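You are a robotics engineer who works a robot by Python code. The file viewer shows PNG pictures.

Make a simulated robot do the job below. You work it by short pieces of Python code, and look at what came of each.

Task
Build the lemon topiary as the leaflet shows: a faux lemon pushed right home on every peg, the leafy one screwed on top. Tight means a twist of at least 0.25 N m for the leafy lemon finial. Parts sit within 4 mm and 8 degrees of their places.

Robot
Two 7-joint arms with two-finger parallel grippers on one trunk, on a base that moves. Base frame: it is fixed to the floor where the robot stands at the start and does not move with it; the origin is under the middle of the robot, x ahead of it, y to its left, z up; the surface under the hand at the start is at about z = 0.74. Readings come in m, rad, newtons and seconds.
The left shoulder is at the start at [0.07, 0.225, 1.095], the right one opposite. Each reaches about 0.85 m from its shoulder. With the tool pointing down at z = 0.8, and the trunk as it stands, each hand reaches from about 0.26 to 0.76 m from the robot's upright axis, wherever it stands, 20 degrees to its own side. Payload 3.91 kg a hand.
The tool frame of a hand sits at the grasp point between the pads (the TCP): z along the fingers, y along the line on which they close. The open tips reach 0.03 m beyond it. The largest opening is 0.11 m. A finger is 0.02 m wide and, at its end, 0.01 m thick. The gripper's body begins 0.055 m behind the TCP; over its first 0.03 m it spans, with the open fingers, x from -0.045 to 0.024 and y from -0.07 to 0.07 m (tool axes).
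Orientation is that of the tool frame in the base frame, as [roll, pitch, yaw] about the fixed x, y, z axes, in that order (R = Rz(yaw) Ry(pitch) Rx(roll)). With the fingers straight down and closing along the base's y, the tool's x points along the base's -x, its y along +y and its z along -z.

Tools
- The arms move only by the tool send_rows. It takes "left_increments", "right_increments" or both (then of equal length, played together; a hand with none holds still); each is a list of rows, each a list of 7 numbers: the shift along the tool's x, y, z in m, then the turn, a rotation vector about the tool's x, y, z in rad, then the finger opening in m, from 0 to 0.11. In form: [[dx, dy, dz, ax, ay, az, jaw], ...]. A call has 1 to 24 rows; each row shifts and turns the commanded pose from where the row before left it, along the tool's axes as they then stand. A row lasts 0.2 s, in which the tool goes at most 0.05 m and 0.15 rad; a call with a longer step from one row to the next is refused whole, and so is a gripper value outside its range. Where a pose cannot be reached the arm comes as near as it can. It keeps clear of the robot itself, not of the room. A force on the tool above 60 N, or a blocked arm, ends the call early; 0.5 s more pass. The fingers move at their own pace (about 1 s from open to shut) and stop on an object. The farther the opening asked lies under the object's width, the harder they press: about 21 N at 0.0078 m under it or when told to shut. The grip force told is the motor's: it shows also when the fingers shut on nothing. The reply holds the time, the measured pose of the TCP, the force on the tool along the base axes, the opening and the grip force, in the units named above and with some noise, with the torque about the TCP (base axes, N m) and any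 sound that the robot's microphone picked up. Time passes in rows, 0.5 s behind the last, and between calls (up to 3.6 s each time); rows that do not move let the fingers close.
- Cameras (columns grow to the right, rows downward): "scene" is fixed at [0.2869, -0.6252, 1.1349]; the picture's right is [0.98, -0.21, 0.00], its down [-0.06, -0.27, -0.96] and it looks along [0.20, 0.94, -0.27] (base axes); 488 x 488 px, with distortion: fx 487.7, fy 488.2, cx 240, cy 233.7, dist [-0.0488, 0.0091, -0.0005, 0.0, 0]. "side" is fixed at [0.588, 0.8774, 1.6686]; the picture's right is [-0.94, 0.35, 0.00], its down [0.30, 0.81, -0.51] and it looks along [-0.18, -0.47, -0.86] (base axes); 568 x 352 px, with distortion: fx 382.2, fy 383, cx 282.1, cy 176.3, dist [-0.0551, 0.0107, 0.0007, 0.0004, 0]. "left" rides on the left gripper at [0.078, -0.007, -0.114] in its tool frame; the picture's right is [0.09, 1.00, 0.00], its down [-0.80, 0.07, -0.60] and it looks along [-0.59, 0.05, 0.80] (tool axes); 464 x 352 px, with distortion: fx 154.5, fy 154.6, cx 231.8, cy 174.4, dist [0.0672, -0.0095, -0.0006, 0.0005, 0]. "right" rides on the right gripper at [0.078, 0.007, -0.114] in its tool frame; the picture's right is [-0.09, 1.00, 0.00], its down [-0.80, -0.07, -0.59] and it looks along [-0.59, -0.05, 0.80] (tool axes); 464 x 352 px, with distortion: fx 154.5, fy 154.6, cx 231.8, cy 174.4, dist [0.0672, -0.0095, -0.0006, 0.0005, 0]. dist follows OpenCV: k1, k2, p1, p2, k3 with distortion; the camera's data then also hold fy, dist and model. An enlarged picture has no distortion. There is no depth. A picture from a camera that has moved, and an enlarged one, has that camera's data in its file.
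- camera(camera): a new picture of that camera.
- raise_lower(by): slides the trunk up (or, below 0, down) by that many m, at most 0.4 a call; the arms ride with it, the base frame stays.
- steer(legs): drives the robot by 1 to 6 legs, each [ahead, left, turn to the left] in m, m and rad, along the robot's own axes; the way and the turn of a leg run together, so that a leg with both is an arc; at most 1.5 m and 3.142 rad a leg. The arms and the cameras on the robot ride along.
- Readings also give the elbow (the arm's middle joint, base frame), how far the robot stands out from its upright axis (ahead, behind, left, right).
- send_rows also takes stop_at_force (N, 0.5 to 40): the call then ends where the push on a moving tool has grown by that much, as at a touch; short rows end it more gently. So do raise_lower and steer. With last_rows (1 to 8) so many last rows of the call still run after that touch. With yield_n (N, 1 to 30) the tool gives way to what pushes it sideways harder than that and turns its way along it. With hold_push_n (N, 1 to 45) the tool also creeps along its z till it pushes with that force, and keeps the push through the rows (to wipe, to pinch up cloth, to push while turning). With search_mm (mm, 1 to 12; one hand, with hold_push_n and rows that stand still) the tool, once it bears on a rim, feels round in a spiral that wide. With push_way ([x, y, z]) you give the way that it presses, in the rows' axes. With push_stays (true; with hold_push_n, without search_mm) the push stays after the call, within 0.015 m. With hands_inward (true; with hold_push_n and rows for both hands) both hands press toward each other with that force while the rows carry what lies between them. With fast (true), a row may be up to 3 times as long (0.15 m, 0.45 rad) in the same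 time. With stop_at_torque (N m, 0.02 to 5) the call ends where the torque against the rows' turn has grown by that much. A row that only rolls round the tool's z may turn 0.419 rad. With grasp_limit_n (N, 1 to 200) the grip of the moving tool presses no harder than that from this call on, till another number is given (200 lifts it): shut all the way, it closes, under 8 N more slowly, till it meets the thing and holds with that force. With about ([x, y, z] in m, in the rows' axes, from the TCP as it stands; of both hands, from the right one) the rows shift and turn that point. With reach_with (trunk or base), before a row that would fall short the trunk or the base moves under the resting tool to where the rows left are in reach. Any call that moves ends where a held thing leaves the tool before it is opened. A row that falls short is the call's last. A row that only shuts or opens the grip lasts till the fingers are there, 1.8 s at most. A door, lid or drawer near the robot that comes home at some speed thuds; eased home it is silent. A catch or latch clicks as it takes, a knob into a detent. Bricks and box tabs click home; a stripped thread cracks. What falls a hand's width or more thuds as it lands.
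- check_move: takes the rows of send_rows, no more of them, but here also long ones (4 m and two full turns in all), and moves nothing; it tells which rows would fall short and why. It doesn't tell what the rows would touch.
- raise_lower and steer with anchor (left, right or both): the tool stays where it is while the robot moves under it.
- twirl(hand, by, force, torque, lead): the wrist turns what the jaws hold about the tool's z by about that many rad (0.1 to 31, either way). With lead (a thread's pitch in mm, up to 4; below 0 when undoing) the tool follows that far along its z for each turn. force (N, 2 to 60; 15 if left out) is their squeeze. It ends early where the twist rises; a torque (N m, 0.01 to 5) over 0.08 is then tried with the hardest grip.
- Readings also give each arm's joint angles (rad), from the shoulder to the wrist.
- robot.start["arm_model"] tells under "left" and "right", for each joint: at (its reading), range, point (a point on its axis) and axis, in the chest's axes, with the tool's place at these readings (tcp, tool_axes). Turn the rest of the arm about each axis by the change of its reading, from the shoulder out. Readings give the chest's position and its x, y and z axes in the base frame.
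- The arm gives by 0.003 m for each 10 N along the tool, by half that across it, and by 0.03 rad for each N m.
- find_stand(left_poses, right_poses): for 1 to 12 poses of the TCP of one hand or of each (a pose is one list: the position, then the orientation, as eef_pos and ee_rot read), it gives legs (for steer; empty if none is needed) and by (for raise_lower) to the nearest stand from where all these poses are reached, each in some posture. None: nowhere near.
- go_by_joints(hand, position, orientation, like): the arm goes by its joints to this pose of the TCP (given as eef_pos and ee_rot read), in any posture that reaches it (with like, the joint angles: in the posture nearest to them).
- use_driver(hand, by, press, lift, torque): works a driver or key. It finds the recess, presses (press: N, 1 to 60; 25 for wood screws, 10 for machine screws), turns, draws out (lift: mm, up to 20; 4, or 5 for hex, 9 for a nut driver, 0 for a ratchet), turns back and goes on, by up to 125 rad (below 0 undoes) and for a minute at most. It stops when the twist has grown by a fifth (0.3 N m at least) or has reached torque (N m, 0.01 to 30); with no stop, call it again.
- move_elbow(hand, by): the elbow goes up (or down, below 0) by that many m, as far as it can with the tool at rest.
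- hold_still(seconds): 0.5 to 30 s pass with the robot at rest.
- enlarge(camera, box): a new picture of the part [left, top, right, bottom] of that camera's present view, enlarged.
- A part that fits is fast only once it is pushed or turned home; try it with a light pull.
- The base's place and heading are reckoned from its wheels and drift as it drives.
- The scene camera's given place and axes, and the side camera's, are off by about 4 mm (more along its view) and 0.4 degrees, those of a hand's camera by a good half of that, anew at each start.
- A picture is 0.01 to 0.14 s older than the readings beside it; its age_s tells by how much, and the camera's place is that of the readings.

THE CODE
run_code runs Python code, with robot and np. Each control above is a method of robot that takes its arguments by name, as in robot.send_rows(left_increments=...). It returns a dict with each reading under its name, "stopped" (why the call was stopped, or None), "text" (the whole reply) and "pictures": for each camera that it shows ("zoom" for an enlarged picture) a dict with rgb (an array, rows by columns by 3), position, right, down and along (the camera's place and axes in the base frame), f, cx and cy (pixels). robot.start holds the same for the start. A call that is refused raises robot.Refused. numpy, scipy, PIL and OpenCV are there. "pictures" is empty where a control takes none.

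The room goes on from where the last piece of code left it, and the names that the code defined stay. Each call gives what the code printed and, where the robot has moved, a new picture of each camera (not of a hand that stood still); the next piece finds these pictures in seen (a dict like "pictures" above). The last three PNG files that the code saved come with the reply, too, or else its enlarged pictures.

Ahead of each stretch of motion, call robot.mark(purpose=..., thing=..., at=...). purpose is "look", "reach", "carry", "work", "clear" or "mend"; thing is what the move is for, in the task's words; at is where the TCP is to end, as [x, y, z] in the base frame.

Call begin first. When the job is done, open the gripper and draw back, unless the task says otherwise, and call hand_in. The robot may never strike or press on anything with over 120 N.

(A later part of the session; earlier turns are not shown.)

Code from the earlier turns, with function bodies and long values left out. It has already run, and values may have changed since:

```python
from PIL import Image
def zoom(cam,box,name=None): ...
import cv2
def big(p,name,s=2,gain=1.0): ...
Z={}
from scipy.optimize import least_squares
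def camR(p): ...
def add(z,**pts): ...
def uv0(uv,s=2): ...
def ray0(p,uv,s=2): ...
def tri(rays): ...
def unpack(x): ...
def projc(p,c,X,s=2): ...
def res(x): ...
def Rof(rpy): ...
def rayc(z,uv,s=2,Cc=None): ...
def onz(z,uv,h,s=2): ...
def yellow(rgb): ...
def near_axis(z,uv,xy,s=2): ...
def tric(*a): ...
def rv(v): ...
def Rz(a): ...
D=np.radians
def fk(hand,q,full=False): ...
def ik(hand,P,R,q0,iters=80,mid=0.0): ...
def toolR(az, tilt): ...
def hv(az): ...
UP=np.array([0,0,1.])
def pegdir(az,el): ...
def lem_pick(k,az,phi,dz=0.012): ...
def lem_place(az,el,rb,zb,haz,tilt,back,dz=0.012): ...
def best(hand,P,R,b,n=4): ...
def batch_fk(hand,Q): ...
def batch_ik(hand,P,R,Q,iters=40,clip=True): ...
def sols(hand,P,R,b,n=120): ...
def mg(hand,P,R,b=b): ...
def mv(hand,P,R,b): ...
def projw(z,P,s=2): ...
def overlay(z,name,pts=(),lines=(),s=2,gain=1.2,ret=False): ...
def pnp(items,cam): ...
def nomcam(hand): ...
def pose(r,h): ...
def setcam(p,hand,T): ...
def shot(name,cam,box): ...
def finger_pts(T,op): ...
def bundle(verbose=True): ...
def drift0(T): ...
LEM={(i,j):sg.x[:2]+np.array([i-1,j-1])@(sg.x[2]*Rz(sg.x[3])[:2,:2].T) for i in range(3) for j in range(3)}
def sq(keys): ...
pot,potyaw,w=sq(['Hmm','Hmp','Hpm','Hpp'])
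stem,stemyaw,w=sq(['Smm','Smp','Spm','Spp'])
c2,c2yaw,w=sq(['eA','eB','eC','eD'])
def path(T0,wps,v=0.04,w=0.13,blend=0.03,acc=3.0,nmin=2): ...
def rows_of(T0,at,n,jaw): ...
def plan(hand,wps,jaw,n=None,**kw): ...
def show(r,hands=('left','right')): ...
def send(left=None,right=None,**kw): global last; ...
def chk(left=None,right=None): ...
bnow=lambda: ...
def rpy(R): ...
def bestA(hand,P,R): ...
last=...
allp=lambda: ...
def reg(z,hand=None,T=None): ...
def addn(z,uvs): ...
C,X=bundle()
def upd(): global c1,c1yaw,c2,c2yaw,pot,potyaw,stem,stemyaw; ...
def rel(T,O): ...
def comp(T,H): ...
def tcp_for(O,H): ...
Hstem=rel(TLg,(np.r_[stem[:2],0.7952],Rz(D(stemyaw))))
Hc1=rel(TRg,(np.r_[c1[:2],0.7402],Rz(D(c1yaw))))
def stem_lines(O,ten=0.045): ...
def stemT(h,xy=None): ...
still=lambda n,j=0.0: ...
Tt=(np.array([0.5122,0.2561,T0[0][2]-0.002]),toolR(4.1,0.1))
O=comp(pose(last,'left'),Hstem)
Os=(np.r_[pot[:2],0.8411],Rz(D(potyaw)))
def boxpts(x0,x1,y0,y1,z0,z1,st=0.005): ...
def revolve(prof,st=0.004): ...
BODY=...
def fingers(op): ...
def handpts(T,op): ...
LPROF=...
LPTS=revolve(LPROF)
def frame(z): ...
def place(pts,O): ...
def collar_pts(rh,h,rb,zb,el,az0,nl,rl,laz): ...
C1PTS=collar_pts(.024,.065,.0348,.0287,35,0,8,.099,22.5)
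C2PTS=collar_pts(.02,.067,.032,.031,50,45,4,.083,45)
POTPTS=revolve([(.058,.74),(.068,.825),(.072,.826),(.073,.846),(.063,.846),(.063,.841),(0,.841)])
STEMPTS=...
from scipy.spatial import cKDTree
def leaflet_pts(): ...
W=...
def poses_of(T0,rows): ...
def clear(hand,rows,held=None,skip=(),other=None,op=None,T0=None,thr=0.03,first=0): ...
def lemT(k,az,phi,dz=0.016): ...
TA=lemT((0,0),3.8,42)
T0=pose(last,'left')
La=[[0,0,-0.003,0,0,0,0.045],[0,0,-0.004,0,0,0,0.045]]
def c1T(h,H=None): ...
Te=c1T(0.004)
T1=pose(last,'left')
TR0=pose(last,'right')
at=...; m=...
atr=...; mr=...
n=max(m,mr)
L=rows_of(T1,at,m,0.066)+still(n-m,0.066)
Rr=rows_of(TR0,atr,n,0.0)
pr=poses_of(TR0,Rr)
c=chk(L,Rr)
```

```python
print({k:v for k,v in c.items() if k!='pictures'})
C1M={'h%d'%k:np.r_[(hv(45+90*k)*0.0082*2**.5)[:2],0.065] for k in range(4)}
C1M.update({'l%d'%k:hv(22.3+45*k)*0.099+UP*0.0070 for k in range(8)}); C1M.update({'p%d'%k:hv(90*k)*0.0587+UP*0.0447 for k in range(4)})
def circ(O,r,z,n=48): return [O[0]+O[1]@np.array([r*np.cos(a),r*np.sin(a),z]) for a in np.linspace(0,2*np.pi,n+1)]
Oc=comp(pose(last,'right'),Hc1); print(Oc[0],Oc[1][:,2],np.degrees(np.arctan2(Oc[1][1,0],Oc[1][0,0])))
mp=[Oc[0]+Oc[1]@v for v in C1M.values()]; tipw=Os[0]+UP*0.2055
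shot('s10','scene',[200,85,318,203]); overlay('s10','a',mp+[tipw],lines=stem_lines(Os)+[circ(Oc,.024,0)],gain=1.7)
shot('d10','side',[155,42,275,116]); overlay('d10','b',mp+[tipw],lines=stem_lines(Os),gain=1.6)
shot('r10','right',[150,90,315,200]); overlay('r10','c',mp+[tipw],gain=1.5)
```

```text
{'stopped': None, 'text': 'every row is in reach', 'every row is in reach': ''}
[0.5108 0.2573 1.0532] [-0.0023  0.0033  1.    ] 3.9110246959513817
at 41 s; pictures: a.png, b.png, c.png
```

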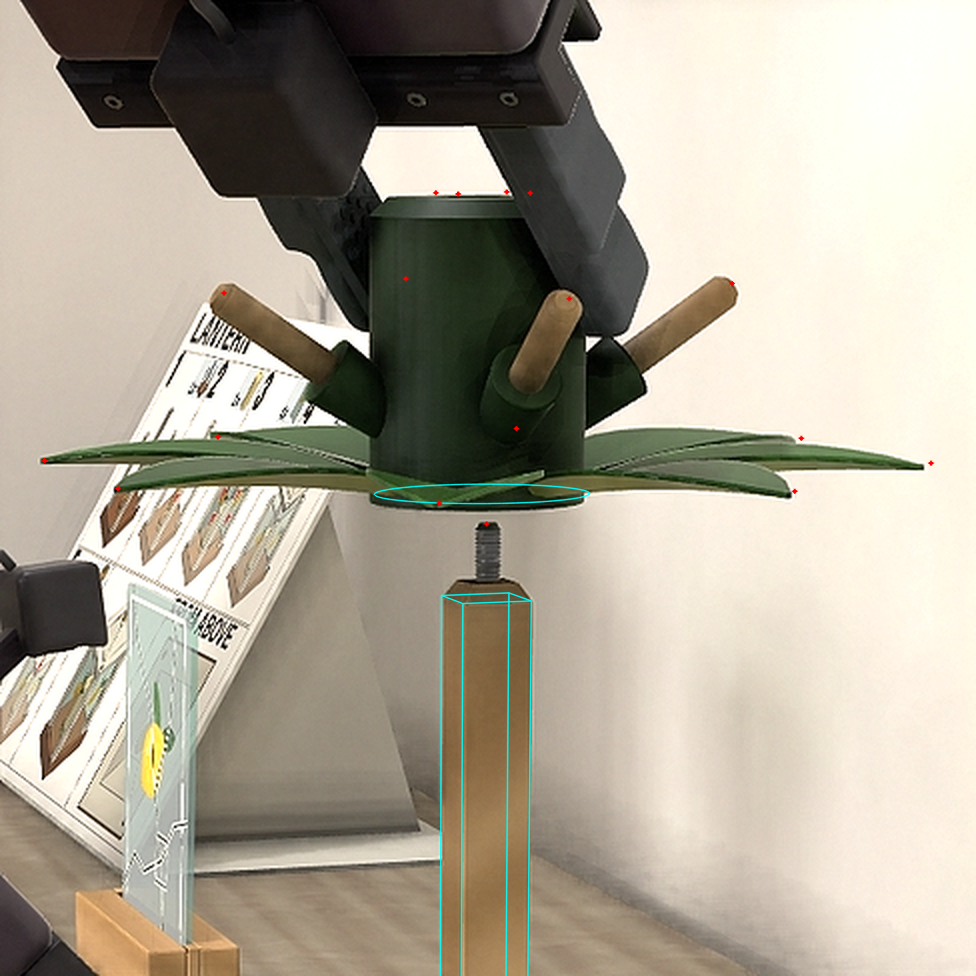

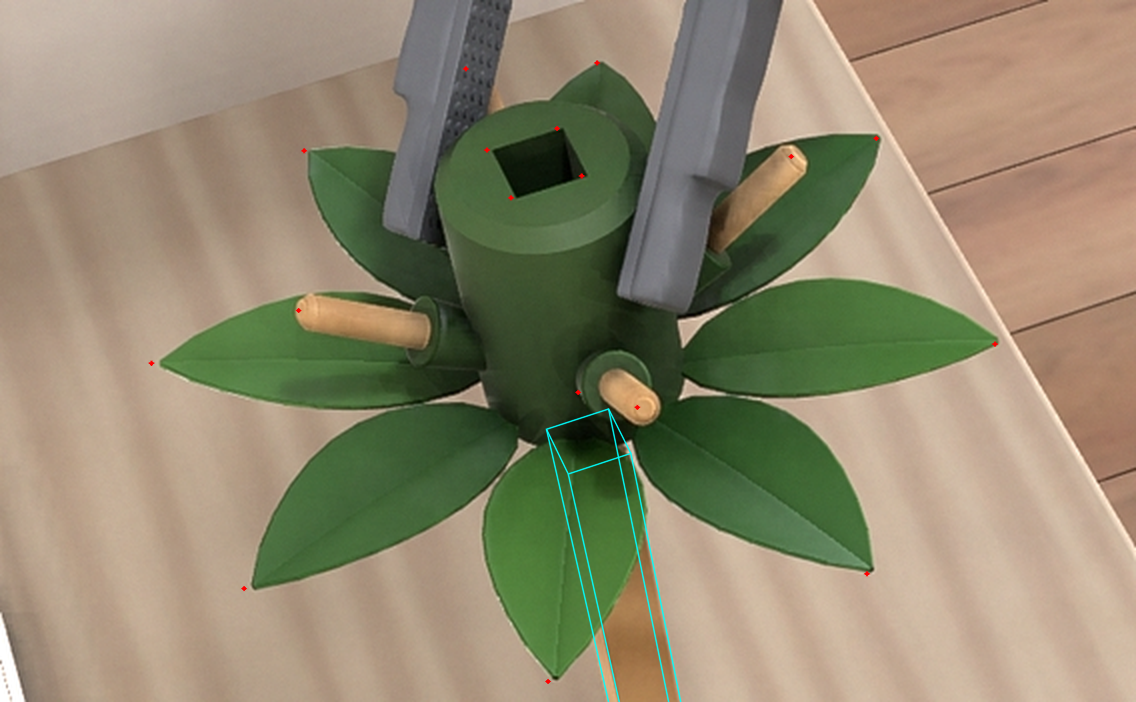

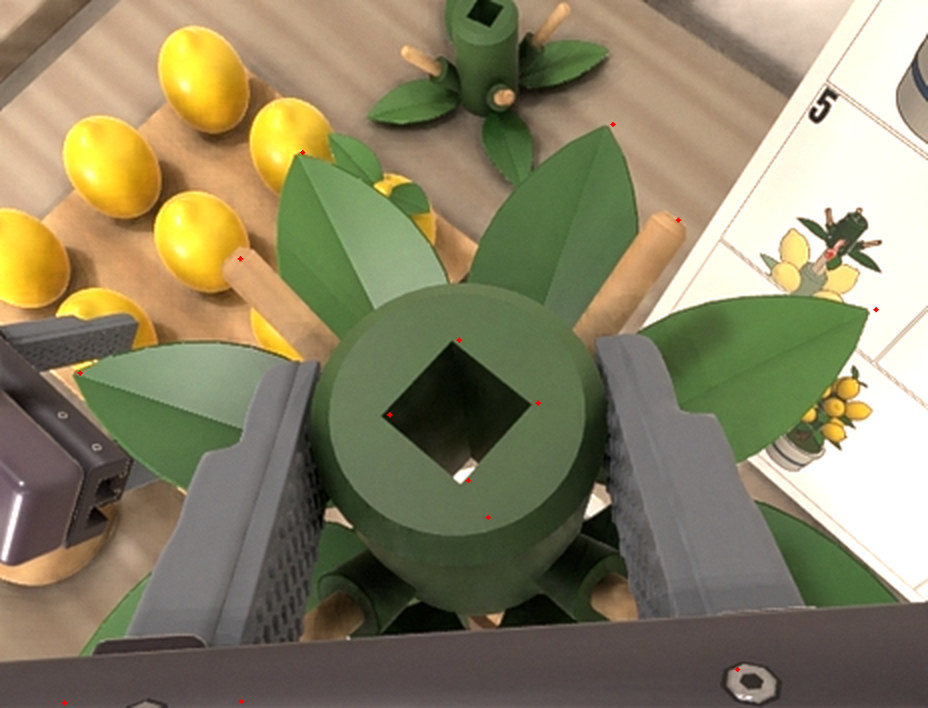

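```python
def fitobj(model,O0,picks,scale=False):
    ks=list(model); Mp=np.array([model[k] for k in ks]); it=[]
    for z,uvs in picks.items():
        U=projw(z,place(Mp,O0))
        for uv in uvs: it.append((z,Mp[np.argmin(np.linalg.norm(U-uv,axis=1))],np.array(uv,float)))
    def O(x): return O0[0]+x[:3],rv(x[3:6])@O0[1]
    def f(x):
        o=O(x); return np.concatenate([projw(z,o[0]+o[1]@(m*np.array([1+x[6],1+x[6],1])))-uv for z,m,uv in it]+[x[:3]/0.01,x[3:6]/0.1,[x[6]/(0.01 if scale else 1e-5)]])
    s=least_squares(f,np.zeros(7),x_scale=0.001,loss='soft_l1',f_scale=2); o=O(s.x)
    print('fit',list(picks),'shift',s.x[:3],'rot',s.x[3:6],'scale',round(s.x[6],4),'rms',round(np.sqrt(np.mean(s.fun**2)),2),'->',o[0],o[1][:,2],round(np.degrees(np.arctan2(o[1][1,0],o[1][0,0])),2)); return o
pk={'s10':[(41,461),(115,491),(924,468),(791,497),(212,434),(220,293),(564,299),(728,286)],
'd10':[(493,151),(562,128),(586,176),(516,198),(308,150),(602,62),(879,136),(998,341),(873,570),(556,680),(252,588),(159,363),(304,311),(793,156),(645,409)],
'r10':[(452,341),(531,404),(461,485),(382,415),(297,154),(606,125),(869,311),(73,374)]}
Of=fitobj(C1M,Oc,{k:pk[k] for k in('s10','d10')},True); Or=fitobj(C1M,Oc,{'r10':pk['r10']}); Oa=fitobj(C1M,Oc,pk,True)
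print(near_axis('s10',(487,522),pot[:2]),projw('s10',tipw))
```

```text
fit ['s10', 'd10'] shift [-0.0013 -0.0002 -0.0005] rot [-0.0008  0.0039  0.0037] scale -0.0026 rms 1.31 -> [0.5095 0.2571 1.0526] [0.0017 0.0041 1.    ] 4.13
fit ['r10'] shift [-0.0012  0.0006  0.0001] rot [0.0016 0.0033 0.0015] scale -0.0 rms 0.75 -> [0.5096 0.2579 1.0533] [0.0011 0.0016 1.    ] 4.0
fit ['s10', 'd10', 'r10'] shift [-0.0011  0.0006 -0.0001] rot [0.0021 0.0023 0.0037] scale -0.0016 rms 1.49 -> [0.5097 0.2579 1.0531] [0.     0.0012 1.    ] 4.12
(np.float64(1.0469185221071706), np.float64(0.00019643934266174552)) [486.1111 523.4412]
at 41 s; pictures: none, as the robot has not moved
```

```python
On=(np.array([0.5096,0.2574,1.0527]),rv([-0.0025,0.0008,0])@Rz(D(4.1)))
Hc1=rel(pose(last,'right'),On)
def c1Z(z): return tcp_for((np.r_[0.5117,0.2561,z],Rz(D(potyaw))),Hc1)
Rr=plan('right',[c1Z(1.044),c1Z(0.9005)],0.0,v=[0.005,0.012],acc=1,blend=0)
clear('right',Rr,op=0.047); c=chk(right=Rr)
robot.mark(purpose='work',thing='big leaf collar',at=[float(a) for a in c1Z(0.902)[0]])
send(right=Rr,stop_at_force=10)
Oc=comp(pose(last,'right'),Hc1); print(Oc[0],Oc[1][:,2]); mp=[Oc[0]+Oc[1]@v for v in C1M.values()]
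shot('s11','scene',[195,135,325,265]); overlay('s11','a',mp+[tipw],lines=stem_lines(Os)+[circ(Oc,.024,0)],gain=1.7)
shot('d11','side',[160,65,280,150]); overlay('d11','b',mp+[tipw],lines=stem_lines(Os),gain=1.6)
```

```text
right clearance {'stem': (0.0121, 13)}
check: 15 every row is in reach
left P [0.4625 0.4594 0.8567] z [ 0.6715  0.0418 -0.7398] xaz 3.6 F [0.1, -0.7, -0.6] T [0.0, 0.0, 0.0] op 0.0656 grip 0.1 q [ 1.22  1.13 -2.31  2.08  0.3  -0.92 -1.47]
right P [0.5031 0.2457 0.9646] z [ 0.5105  0.5715 -0.6425] xaz 48.6 F [-0.3, 0.5, 1.3] T [0.11, -0.05, 0.02] op 0.0473 grip 21.7 q [ 1.44  0.62 -2.06  2.02 -0.14 -0.6  -1.53]
  > right joints allow a turn about the tool's z of: [6.109, -1.745]
  t 47.6 chest z 1.3023
[0.511  0.2544 0.9017] [0.0005 0.0001 1.    ]
at 48 s; pictures: scene, right, side, a.png, b.png
```

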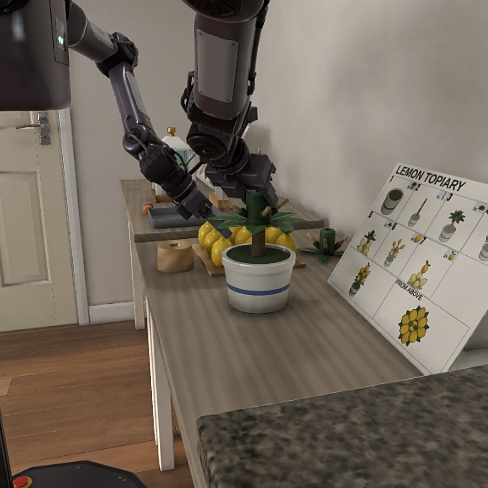

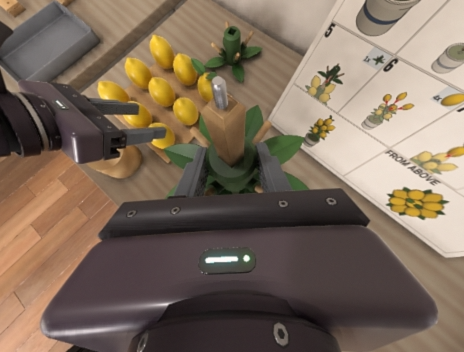

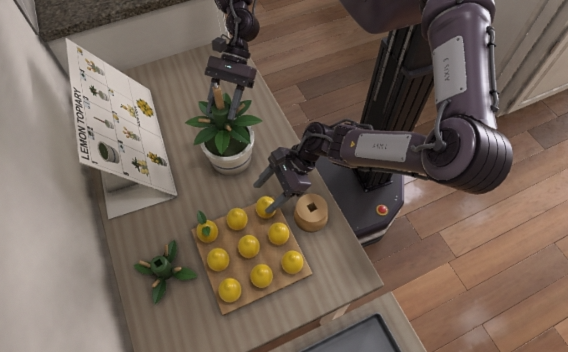

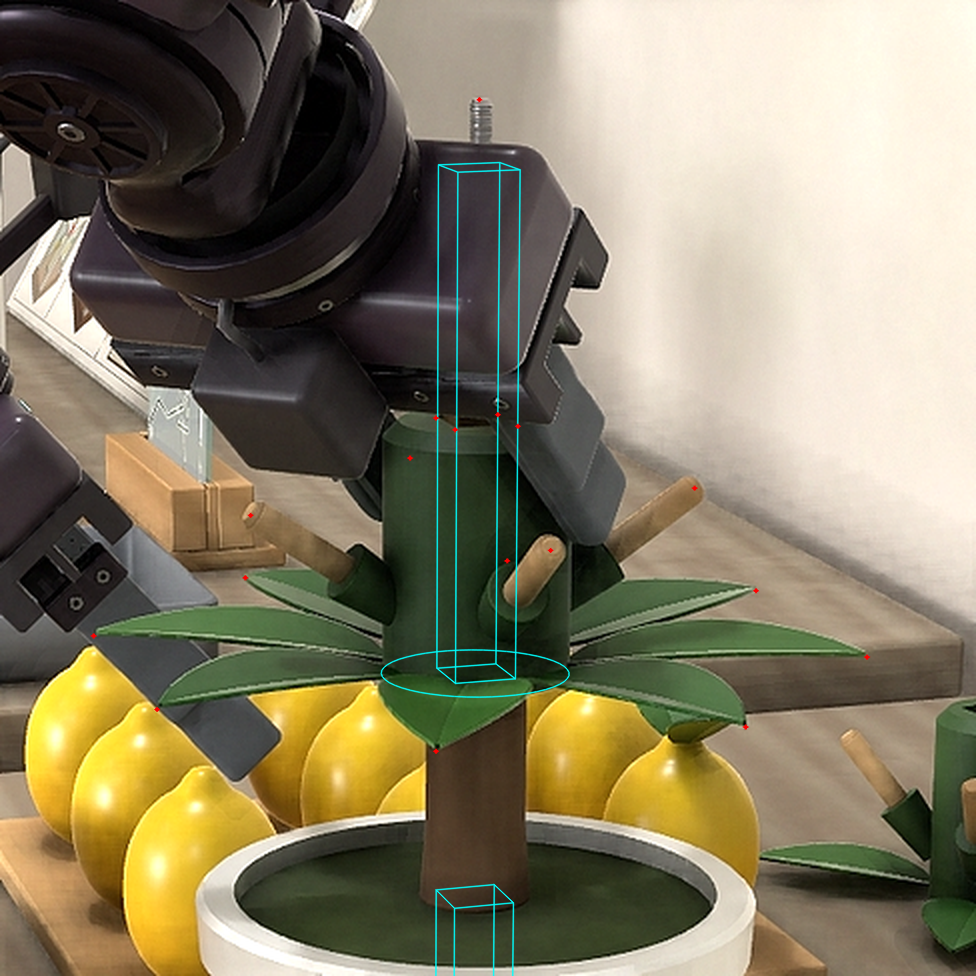

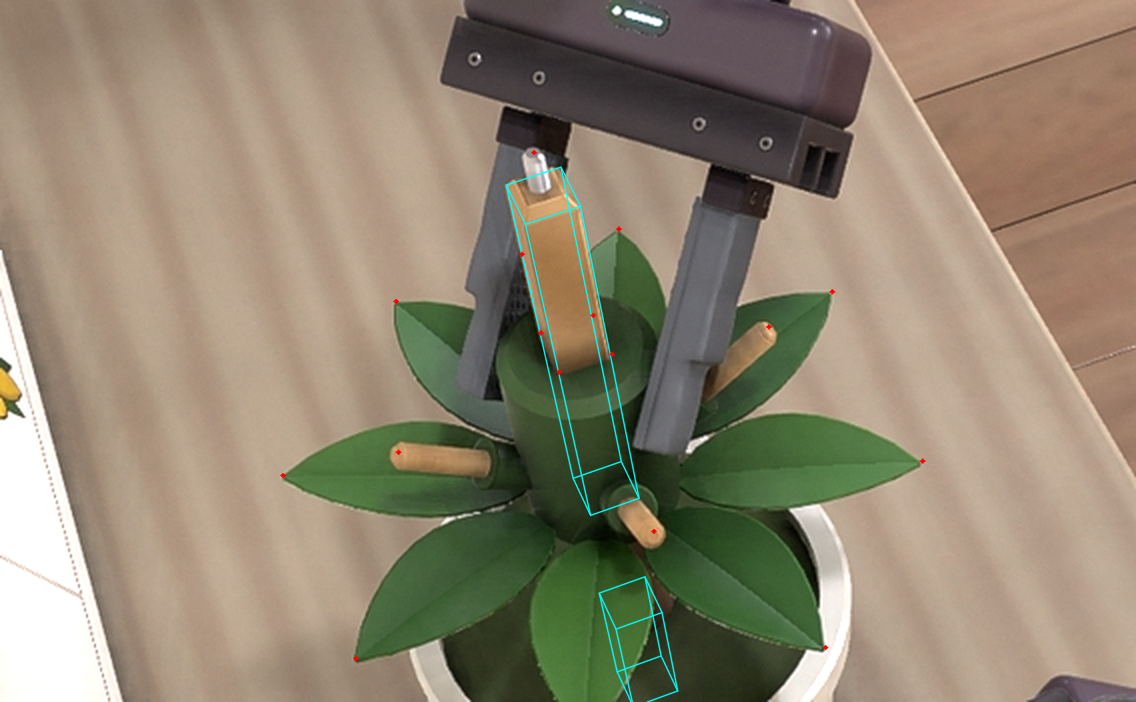

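```python
T0=pose(last,'right'); dn=T0[1].T@np.array([0,0,-0.001])
Rr=[[*map(float,dn),0,0,0,0]]*6
send(right=Rr,stop_at_force=12)
Oc=comp(pose(last,'right'),Hc1); print(Oc[0],Oc[1][:,2]); mp=[Oc[0]+Oc[1]@v for v in C1M.values()]
shot('s12','scene',[195,135,325,265]); overlay('s12','a',mp+[tipw],lines=stem_lines(Os)+[circ(Oc,.024,0)],gain=1.7)
shot('r12','right',[170,60,290,170]); overlay('r12','b',[tipw],lines=stem_lines(Os),gain=1.4)
```

```text
STOPPED: stopped in row 6 (right hand): the force on the tool changed by as much as was asked; the commanded pose now lies on the row's line, as far along as the tool got
left P [0.4622 0.4575 0.8569] z [ 0.6715  0.0418 -0.7398] xaz 3.6 F [-0.9, 0.5, -0.4] T [-0.01, -0.02, 0.01] op 0.0656 grip 0.1 q [ 1.22  1.13 -2.3   2.08  0.3  -0.92 -1.47]
right P [0.5031 0.2456 0.9645] z [ 0.512   0.5735 -0.6395] xaz 48.6 F [0.0, 1.4, 1.1] T [0.06, -0.11, -0.03] op 0.0473 grip 20.6 q [ 1.44  0.63 -2.06  2.02 -0.14 -0.6  -1.53]
  > right joints allow a turn about the tool's z of: [6.109, -1.92]
  > stopped in row 6 (right hand): the force on the tool changed by as much as was asked; the commanded pose now lies on the row's line, as far along as the tool got
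  t 49.3 chest z 1.3021
[0.5111 0.2545 0.9017] [-0.0017 -0.0033  1.    ]
at 49 s; pictures: scene, side, a.png, b.png
```

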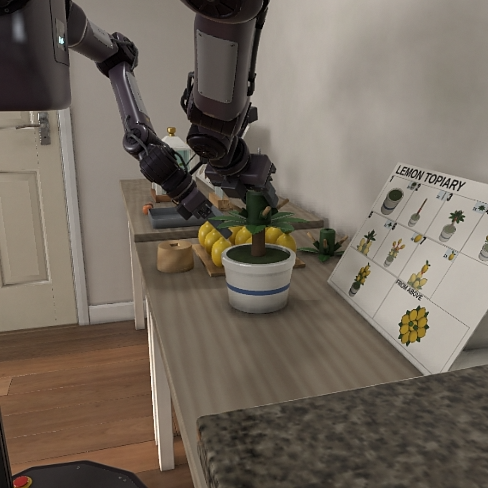

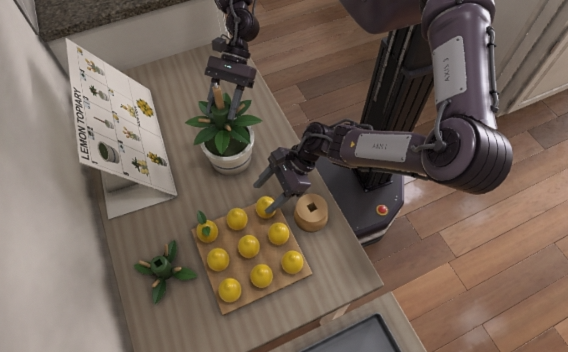

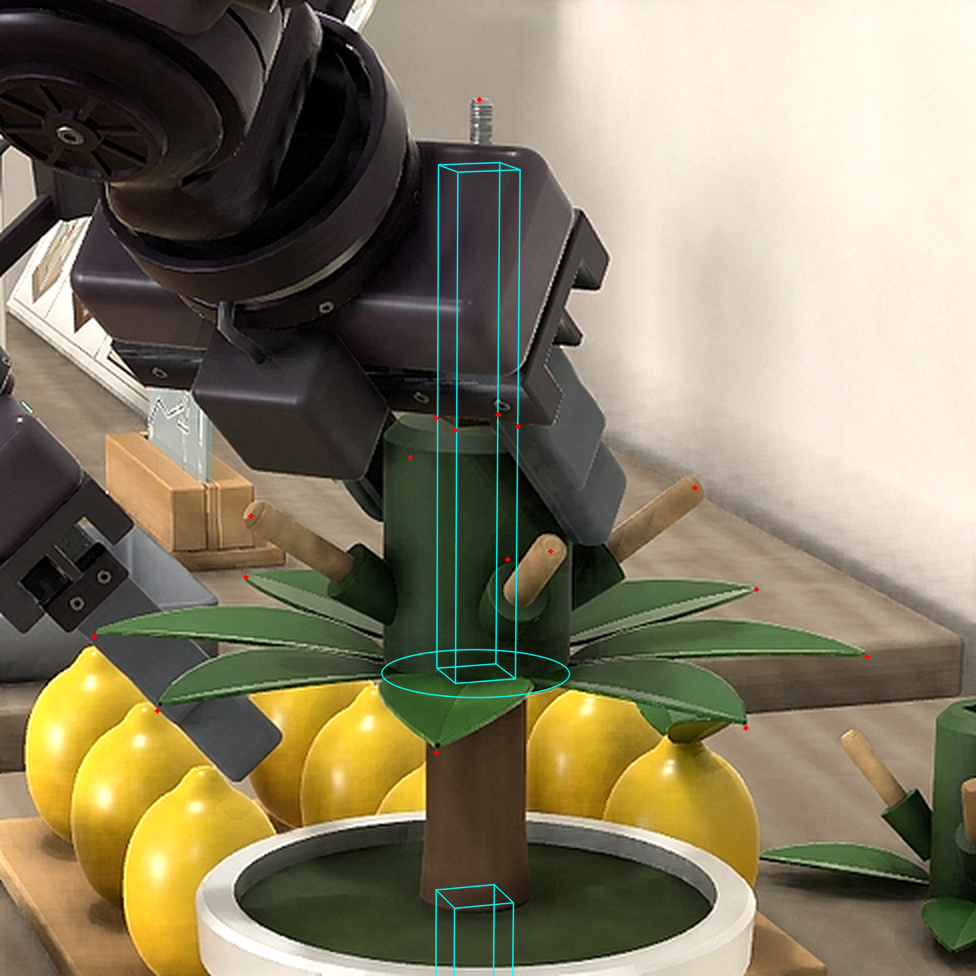

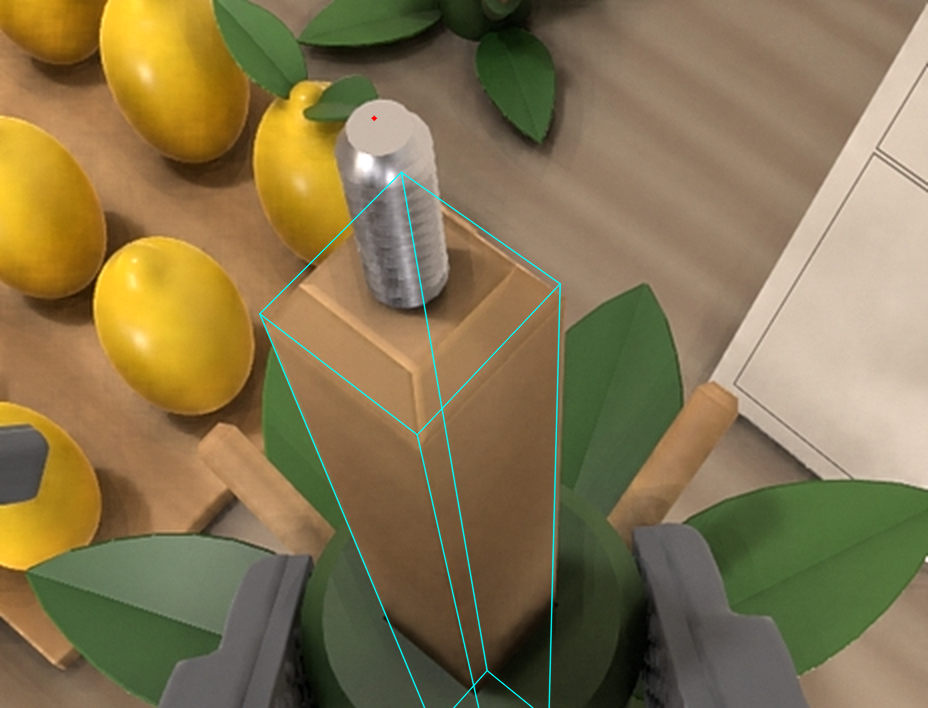

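```python
from scipy.interpolate import PchipInterpolator
def lprof(n=40):
    p=np.array(LPROF[1:]); d=np.r_[0,np.cumsum(np.linalg.norm(np.diff(p,axis=0),axis=1))]
    return PchipInterpolator(d,p)(np.linspace(0,d[-1],n))
def sil(z,B,a,s=2,prof=None):
    """outline (2x picture coords) of a lemon whose hole end is at B with axis a"""
    prof=lprof() if prof is None else prof
    F=frame(a); t=np.linspace(0,2*np.pi,72,endpoint=False)
    rings=[projw(z,B+(np.c_[r*np.cos(t),r*np.sin(t),h+0*t])@F.T,s) for r,h in prof]
    allu=np.vstack(rings); lo=allu.min(0)-3; k=1500/max(allu.max(0)+3-lo); m=np.zeros((1502,1502),np.uint8)
    for i in range(len(rings)-1):
        h=cv2.convexHull(np.round((np.vstack(rings[i:i+2])-lo)*k).astype(np.int32)); cv2.fillConvexPoly(m,h,1)
    c=max(cv2.findContours(m,cv2.RETR_EXTERNAL,cv2.CHAIN_APPROX_NONE)[0],key=len)[:,0]
    return c/k+lo
def over2(z,name,lemons=(),pts=(),lines=(),gain=1.3):
    im=overlay(z,name,pts,lines,gain=gain,ret=True)
    for B,a in lemons:
        u=sil(z,B,a)[::8]
        for i in range(0,len(u)-6,12): cv2.polylines(im,[np.round(u[i:i+6]*16).astype(np.int32)],False,(0,0,255),1,cv2.LINE_AA,4)
    Image.fromarray(im).save(name+'.png')
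board=lambda ks:[(np.r_[LEM[k],0.7486],UP) for k in ks]
shot('l13','left',[55,0,285,195]); over2('l13','a',board(LEM),[X[k] for k in('Tmm','Tmp','Tpm')],gain=1.0)
shot('s13','scene',[190,205,270,285]); over2('s13','b',board([(0,0),(0,1),(0,2)]),finger_pts(pose(last,'left'),last['left_opening']))
shot('d13','side',[190,185,320,310]); over2('d13','c',board(LEM),finger_pts(pose(last,'left'),last['left_opening']))
```

```text
at 49 s; pictures: a.png, b.png, c.png
```

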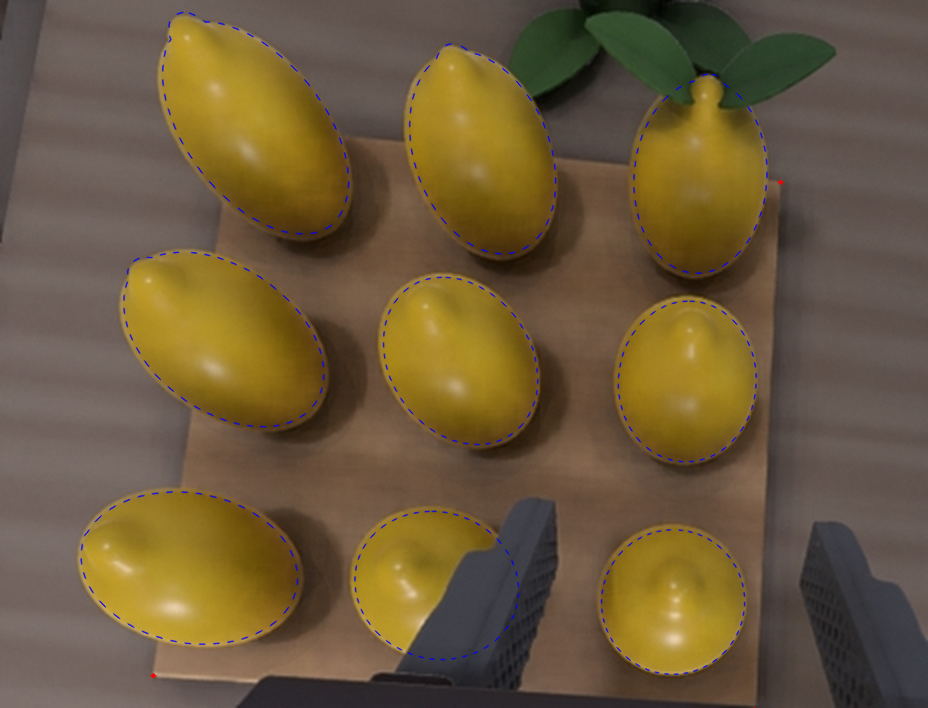

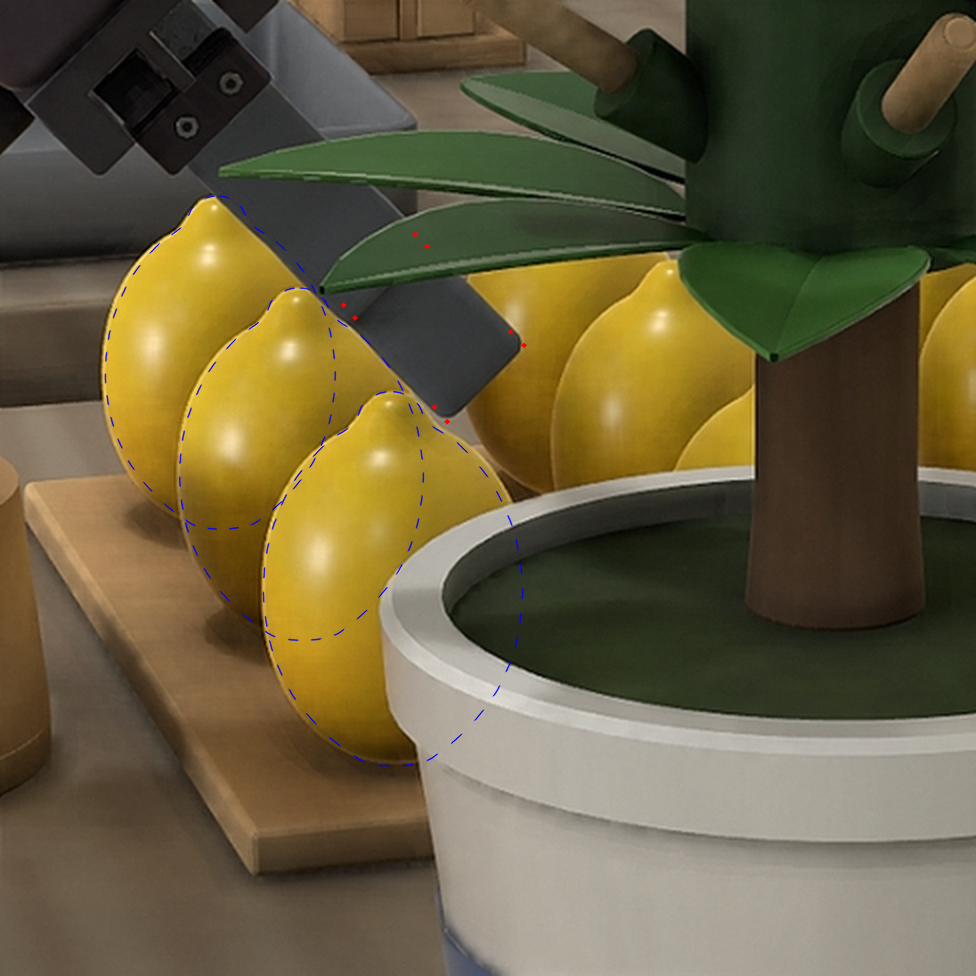

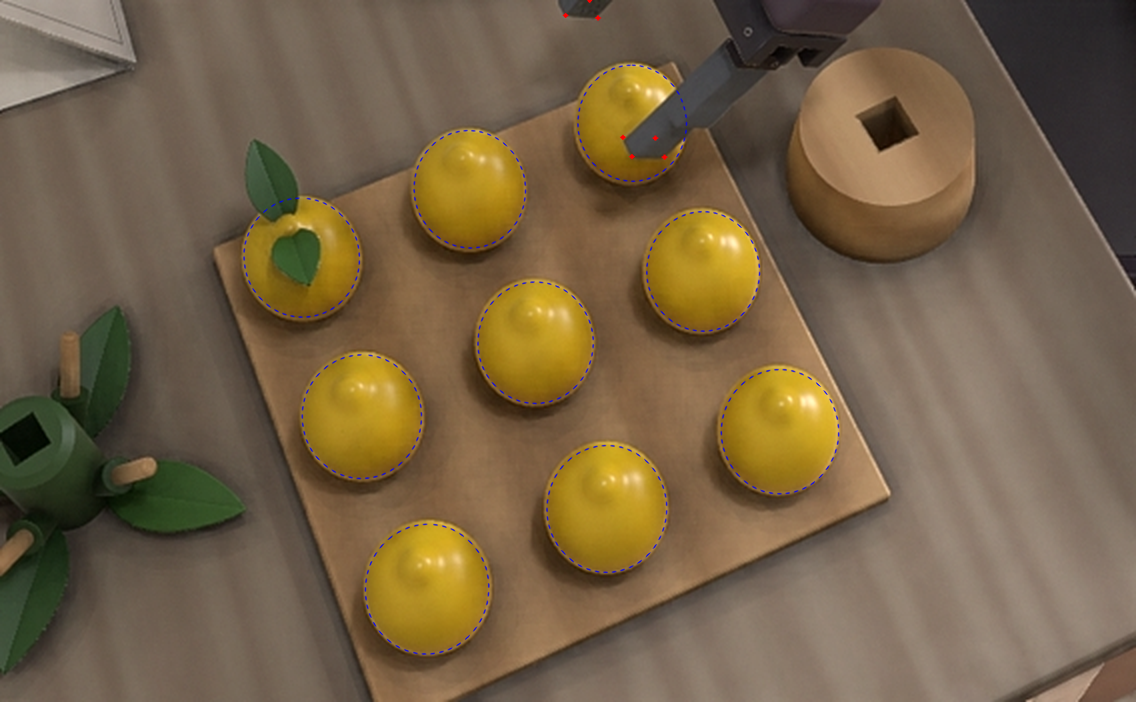

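```python
LPROF=[(r*1.04,h) for r,h in LPROF]; LPTS=revolve(LPROF)
for k in LEM: W['A%d%d'%k]=LPTS+np.r_[LEM[k],0.7486]
AX=np.array([0.5117,0.2558,0]); O1=(AX+UP*0.9017,Rz(D(potyaw))); W['c1']=place(C1PTS,O1)
def holdT(r,z=0.8735,tilt=90,az=53): return AX-hv(az)*r+UP*z,toolR(az,tilt)
T0=pose(last,'right')
wp=[(T0[0]-0.05*T0[1][:,2],T0[1]),holdT(0.135,0.985,68,51),holdT(0.155,0.885,88),holdT(0.13),holdT(0.062)]
Rr=plan('right',wp,lambda u:0.066 if u<0.4 else 0.046,v=[0.03,0.04,0.04,0.03,0.025],blend=0.02)
TA=lemT((0,0),3.8,42)
L=plan('left',[TA],0.066,v=0.015); L=L+still(len(Rr)-len(L),0.066)
clear('left',L); clear('right',Rr); clear('right',[[0,0,0,0,0,0,0.046]],T0=holdT(0.021)); c=chk(L,Rr)
if 'every row' in c['text']:
    robot.mark(purpose='clear',thing='big leaf collar',at=[float(a) for a in wp[0][0]])
    send(right=still(1,0.066))
    robot.mark(purpose='reach',thing='stem, to steady it (right hand); first faux lemon (left hand)',at=[float(a) for a in holdT(0.021)[0]])
    send(L,Rr)
    shot('s14','scene',[165,180,305,320]); overlay('s14','a',finger_pts(pose(last,'right'),last['right_opening']),gain=1.7)
    shot('l14','left',[150,60,320,200]); over2('l14','b',board(LEM),gain=1.0)
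    shot('r14','right',[100,0,364,200]); overlay('r14','c',[O1[0]+O1[1]@v for v in C1M.values()],lines=stem_lines(Os),gain=1.4)
```

```text
left clearance {'A00': (0.007, 5), 'A01': (0.008, 13), 'stand': (0.0116, 13), 'board': (0.0162, 13), 'table': (0.0245, 7)}
right clearance {'c1': (0.0086, 0), 'pot': (0.0175, 10), 'stem': (0.0211, 0)}
right clearance {'pot': (0.0063, 0), 'c1': (0.0092, 0), 'stem': (0.0101, 0)}
check: 14 every row is in reach
left P [0.4621 0.4574 0.857 ] z [ 0.6714  0.0439 -0.7398] xaz 3.6 F [0.1, 0.5, -0.3] T [-0.02, -0.01, 0.0] op 0.0656 grip 0.1 q [ 1.22  1.13 -2.31  2.08  0.3  -0.92 -1.47]
right P [0.5034 0.2465 0.9632] z [ 0.5119  0.5719 -0.641 ] xaz 48.6 F [-0.5, 0.0, 0.8] T [0.0, 0.02, -0.03] op 0.0664 grip 0.1 q [ 1.44  0.62 -2.06  2.02 -0.14 -0.6  -1.53]
  > right joints allow a turn about the tool's z of: [6.109, -1.92]
  t 50.1 chest z 1.3022
left P [0.4651 0.4584 0.7938] z [ 0.6678  0.0417 -0.7432] xaz 3.6 F [0.6, 0.1, 0.2] T [0.02, 0.02, 0.0] op 0.0656 grip 0.0 q [ 0.94  1.02 -2.13  1.85  0.41 -0.85 -1.54]
right P [0.4755 0.2064 0.8736] z [ 0.6023  0.7983 -0.0047] xaz 88.5 F [0.2, 0.0, 0.0] T [0.0, 0.03, -0.01] op 0.0463 grip 0.1 q [ 0.69  0.63 -1.99  1.48  0.92  0.21 -2.19]
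  > left joints allow a turn about the tool's z of: [1.745, -6.109]
  > right joints allow a turn about the tool's z of: [6.283, -1.047]
  t 53.4 chest z 1.3025
at 53 s; pictures: scene, right, left, side, a.png, b.png, c.png
```

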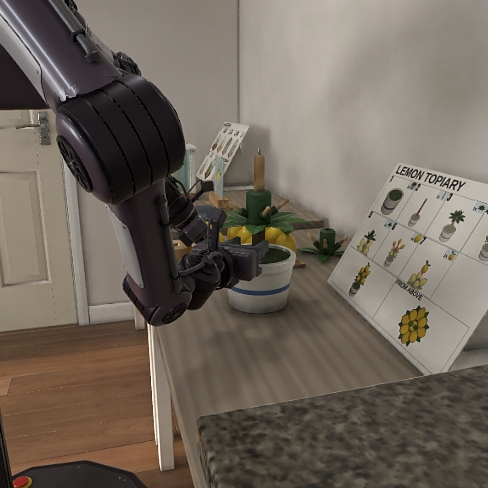

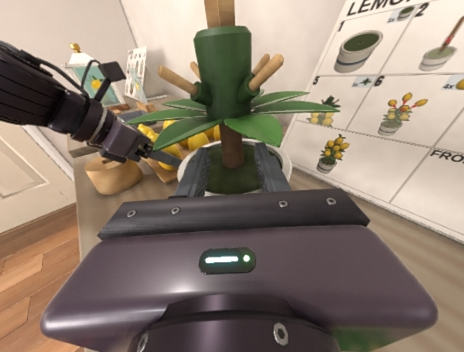

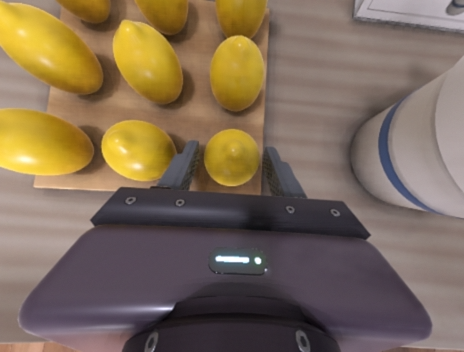

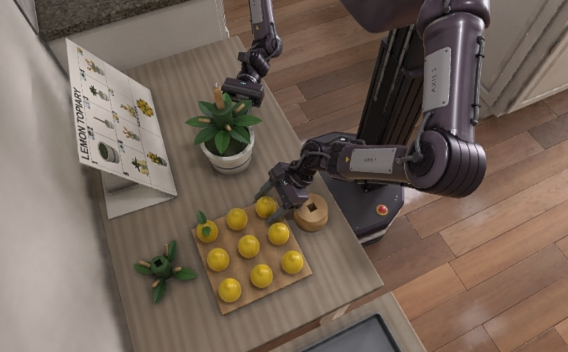

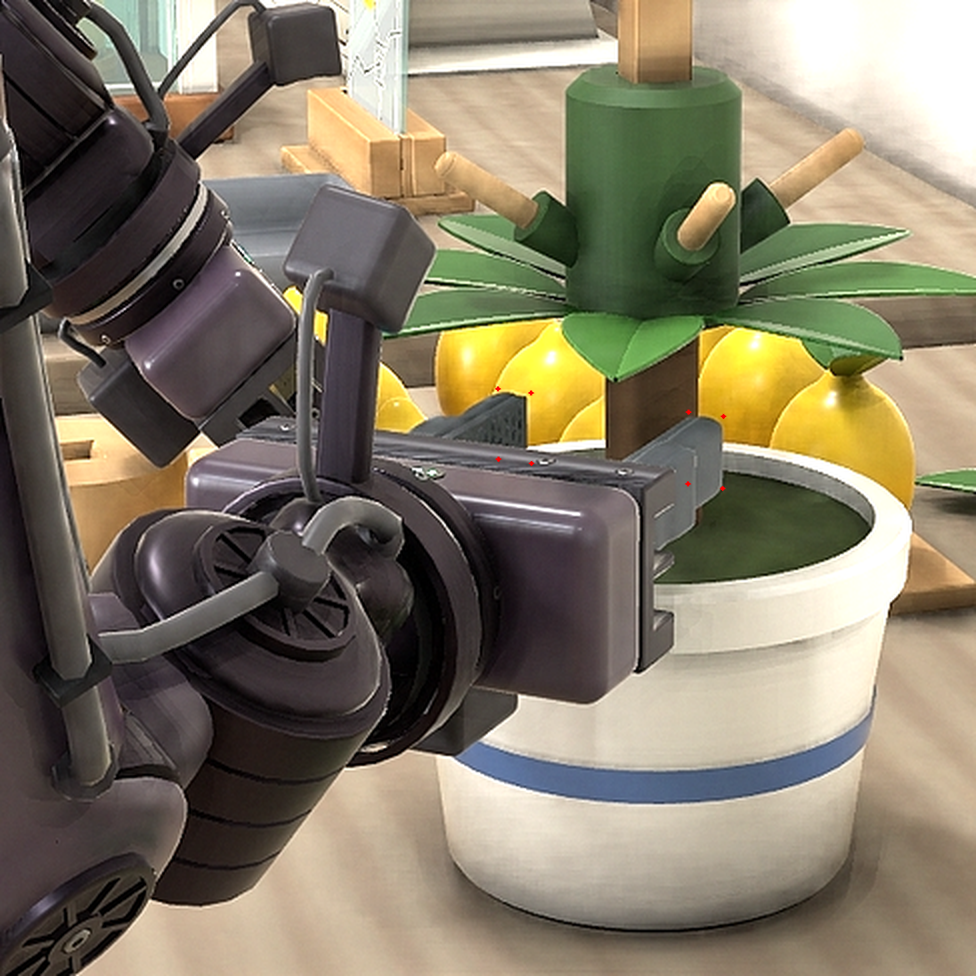

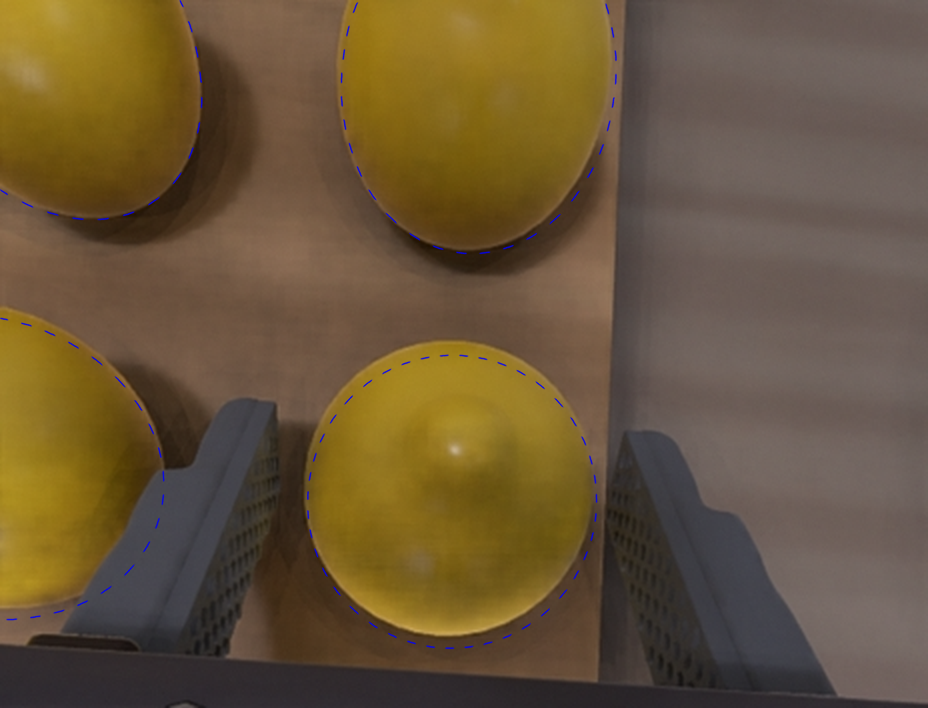

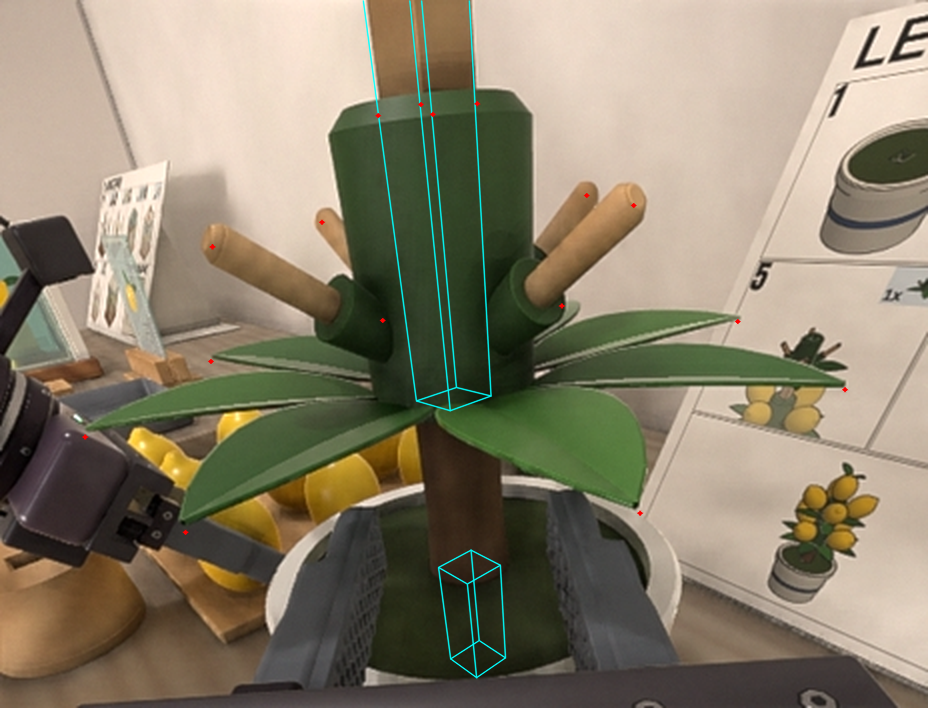

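```python
for h,z in (('left','l14'),('right','r14')):
    p=robot.camera(camera=h)['pictures'][h]; print(h,p['position'],Z[z]['position'],p['along'],Z[z]['along'])
print(last['chest position'],last['chest axes'])
last=robot.hold_still(seconds=0.5); show(last); print(last['chest position'],last['chest axes'])
shot('l14','left',[150,60,320,200]); over2('l14','a',board(LEM),gain=1.0)
shot('r14','right',[100,0,364,200]); overlay('r14','b',[O1[0]+O1[1]@v for v in C1M.values()],lines=stem_lines(Os),gain=1.4)
shot('d14','side',[230,160,320,235]); over2('d14','c',board(LEM),finger_pts(pose(last,'left'),last['left_opening']))
```

```text
left [0.4442 0.4649 0.928 ] [0.4464 0.4642 0.9307] [ 0.1042 -0.0428 -0.9936] [ 0.1024 -0.0464 -0.9937]
right [0.4141 0.1106 0.952 ] [0.4124 0.1117 0.9522] [ 0.4423  0.6706 -0.5956] [ 0.4428  0.6707 -0.5951]
[0.0524, 0.2082, 1.3025] [[1.0, 0.004, -0.003], [-0.004, 1.0, -0.0006], [0.003, 0.0006, 1.0]]
left P [0.4652 0.4585 0.7937] z [ 0.6678  0.0417 -0.7432] xaz 3.6 F [1.1, 0.3, -0.4] T [0.02, 0.03, 0.02] op 0.0656 grip 0.1 q [ 0.94  1.02 -2.13  1.85  0.41 -0.85 -1.54]
right P [0.4755 0.2067 0.8737] z [ 0.5991  0.8006 -0.0056] xaz 87.0 F [0.0, 0.3, 0.2] T [0.03, 0.0, -0.01] op 0.0463 grip 0.1 q [ 0.69  0.63 -1.99  1.48  0.92  0.21 -2.19]
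  t 53.9 chest z 1.3025
[0.0525, 0.2082, 1.3025] [[1.0, 0.004, -0.003], [-0.0041, 1.0, -0.0006], [0.003, 0.0006, 1.0]]
at 54 s; pictures: scene, side, a.png, b.png, c.png
```

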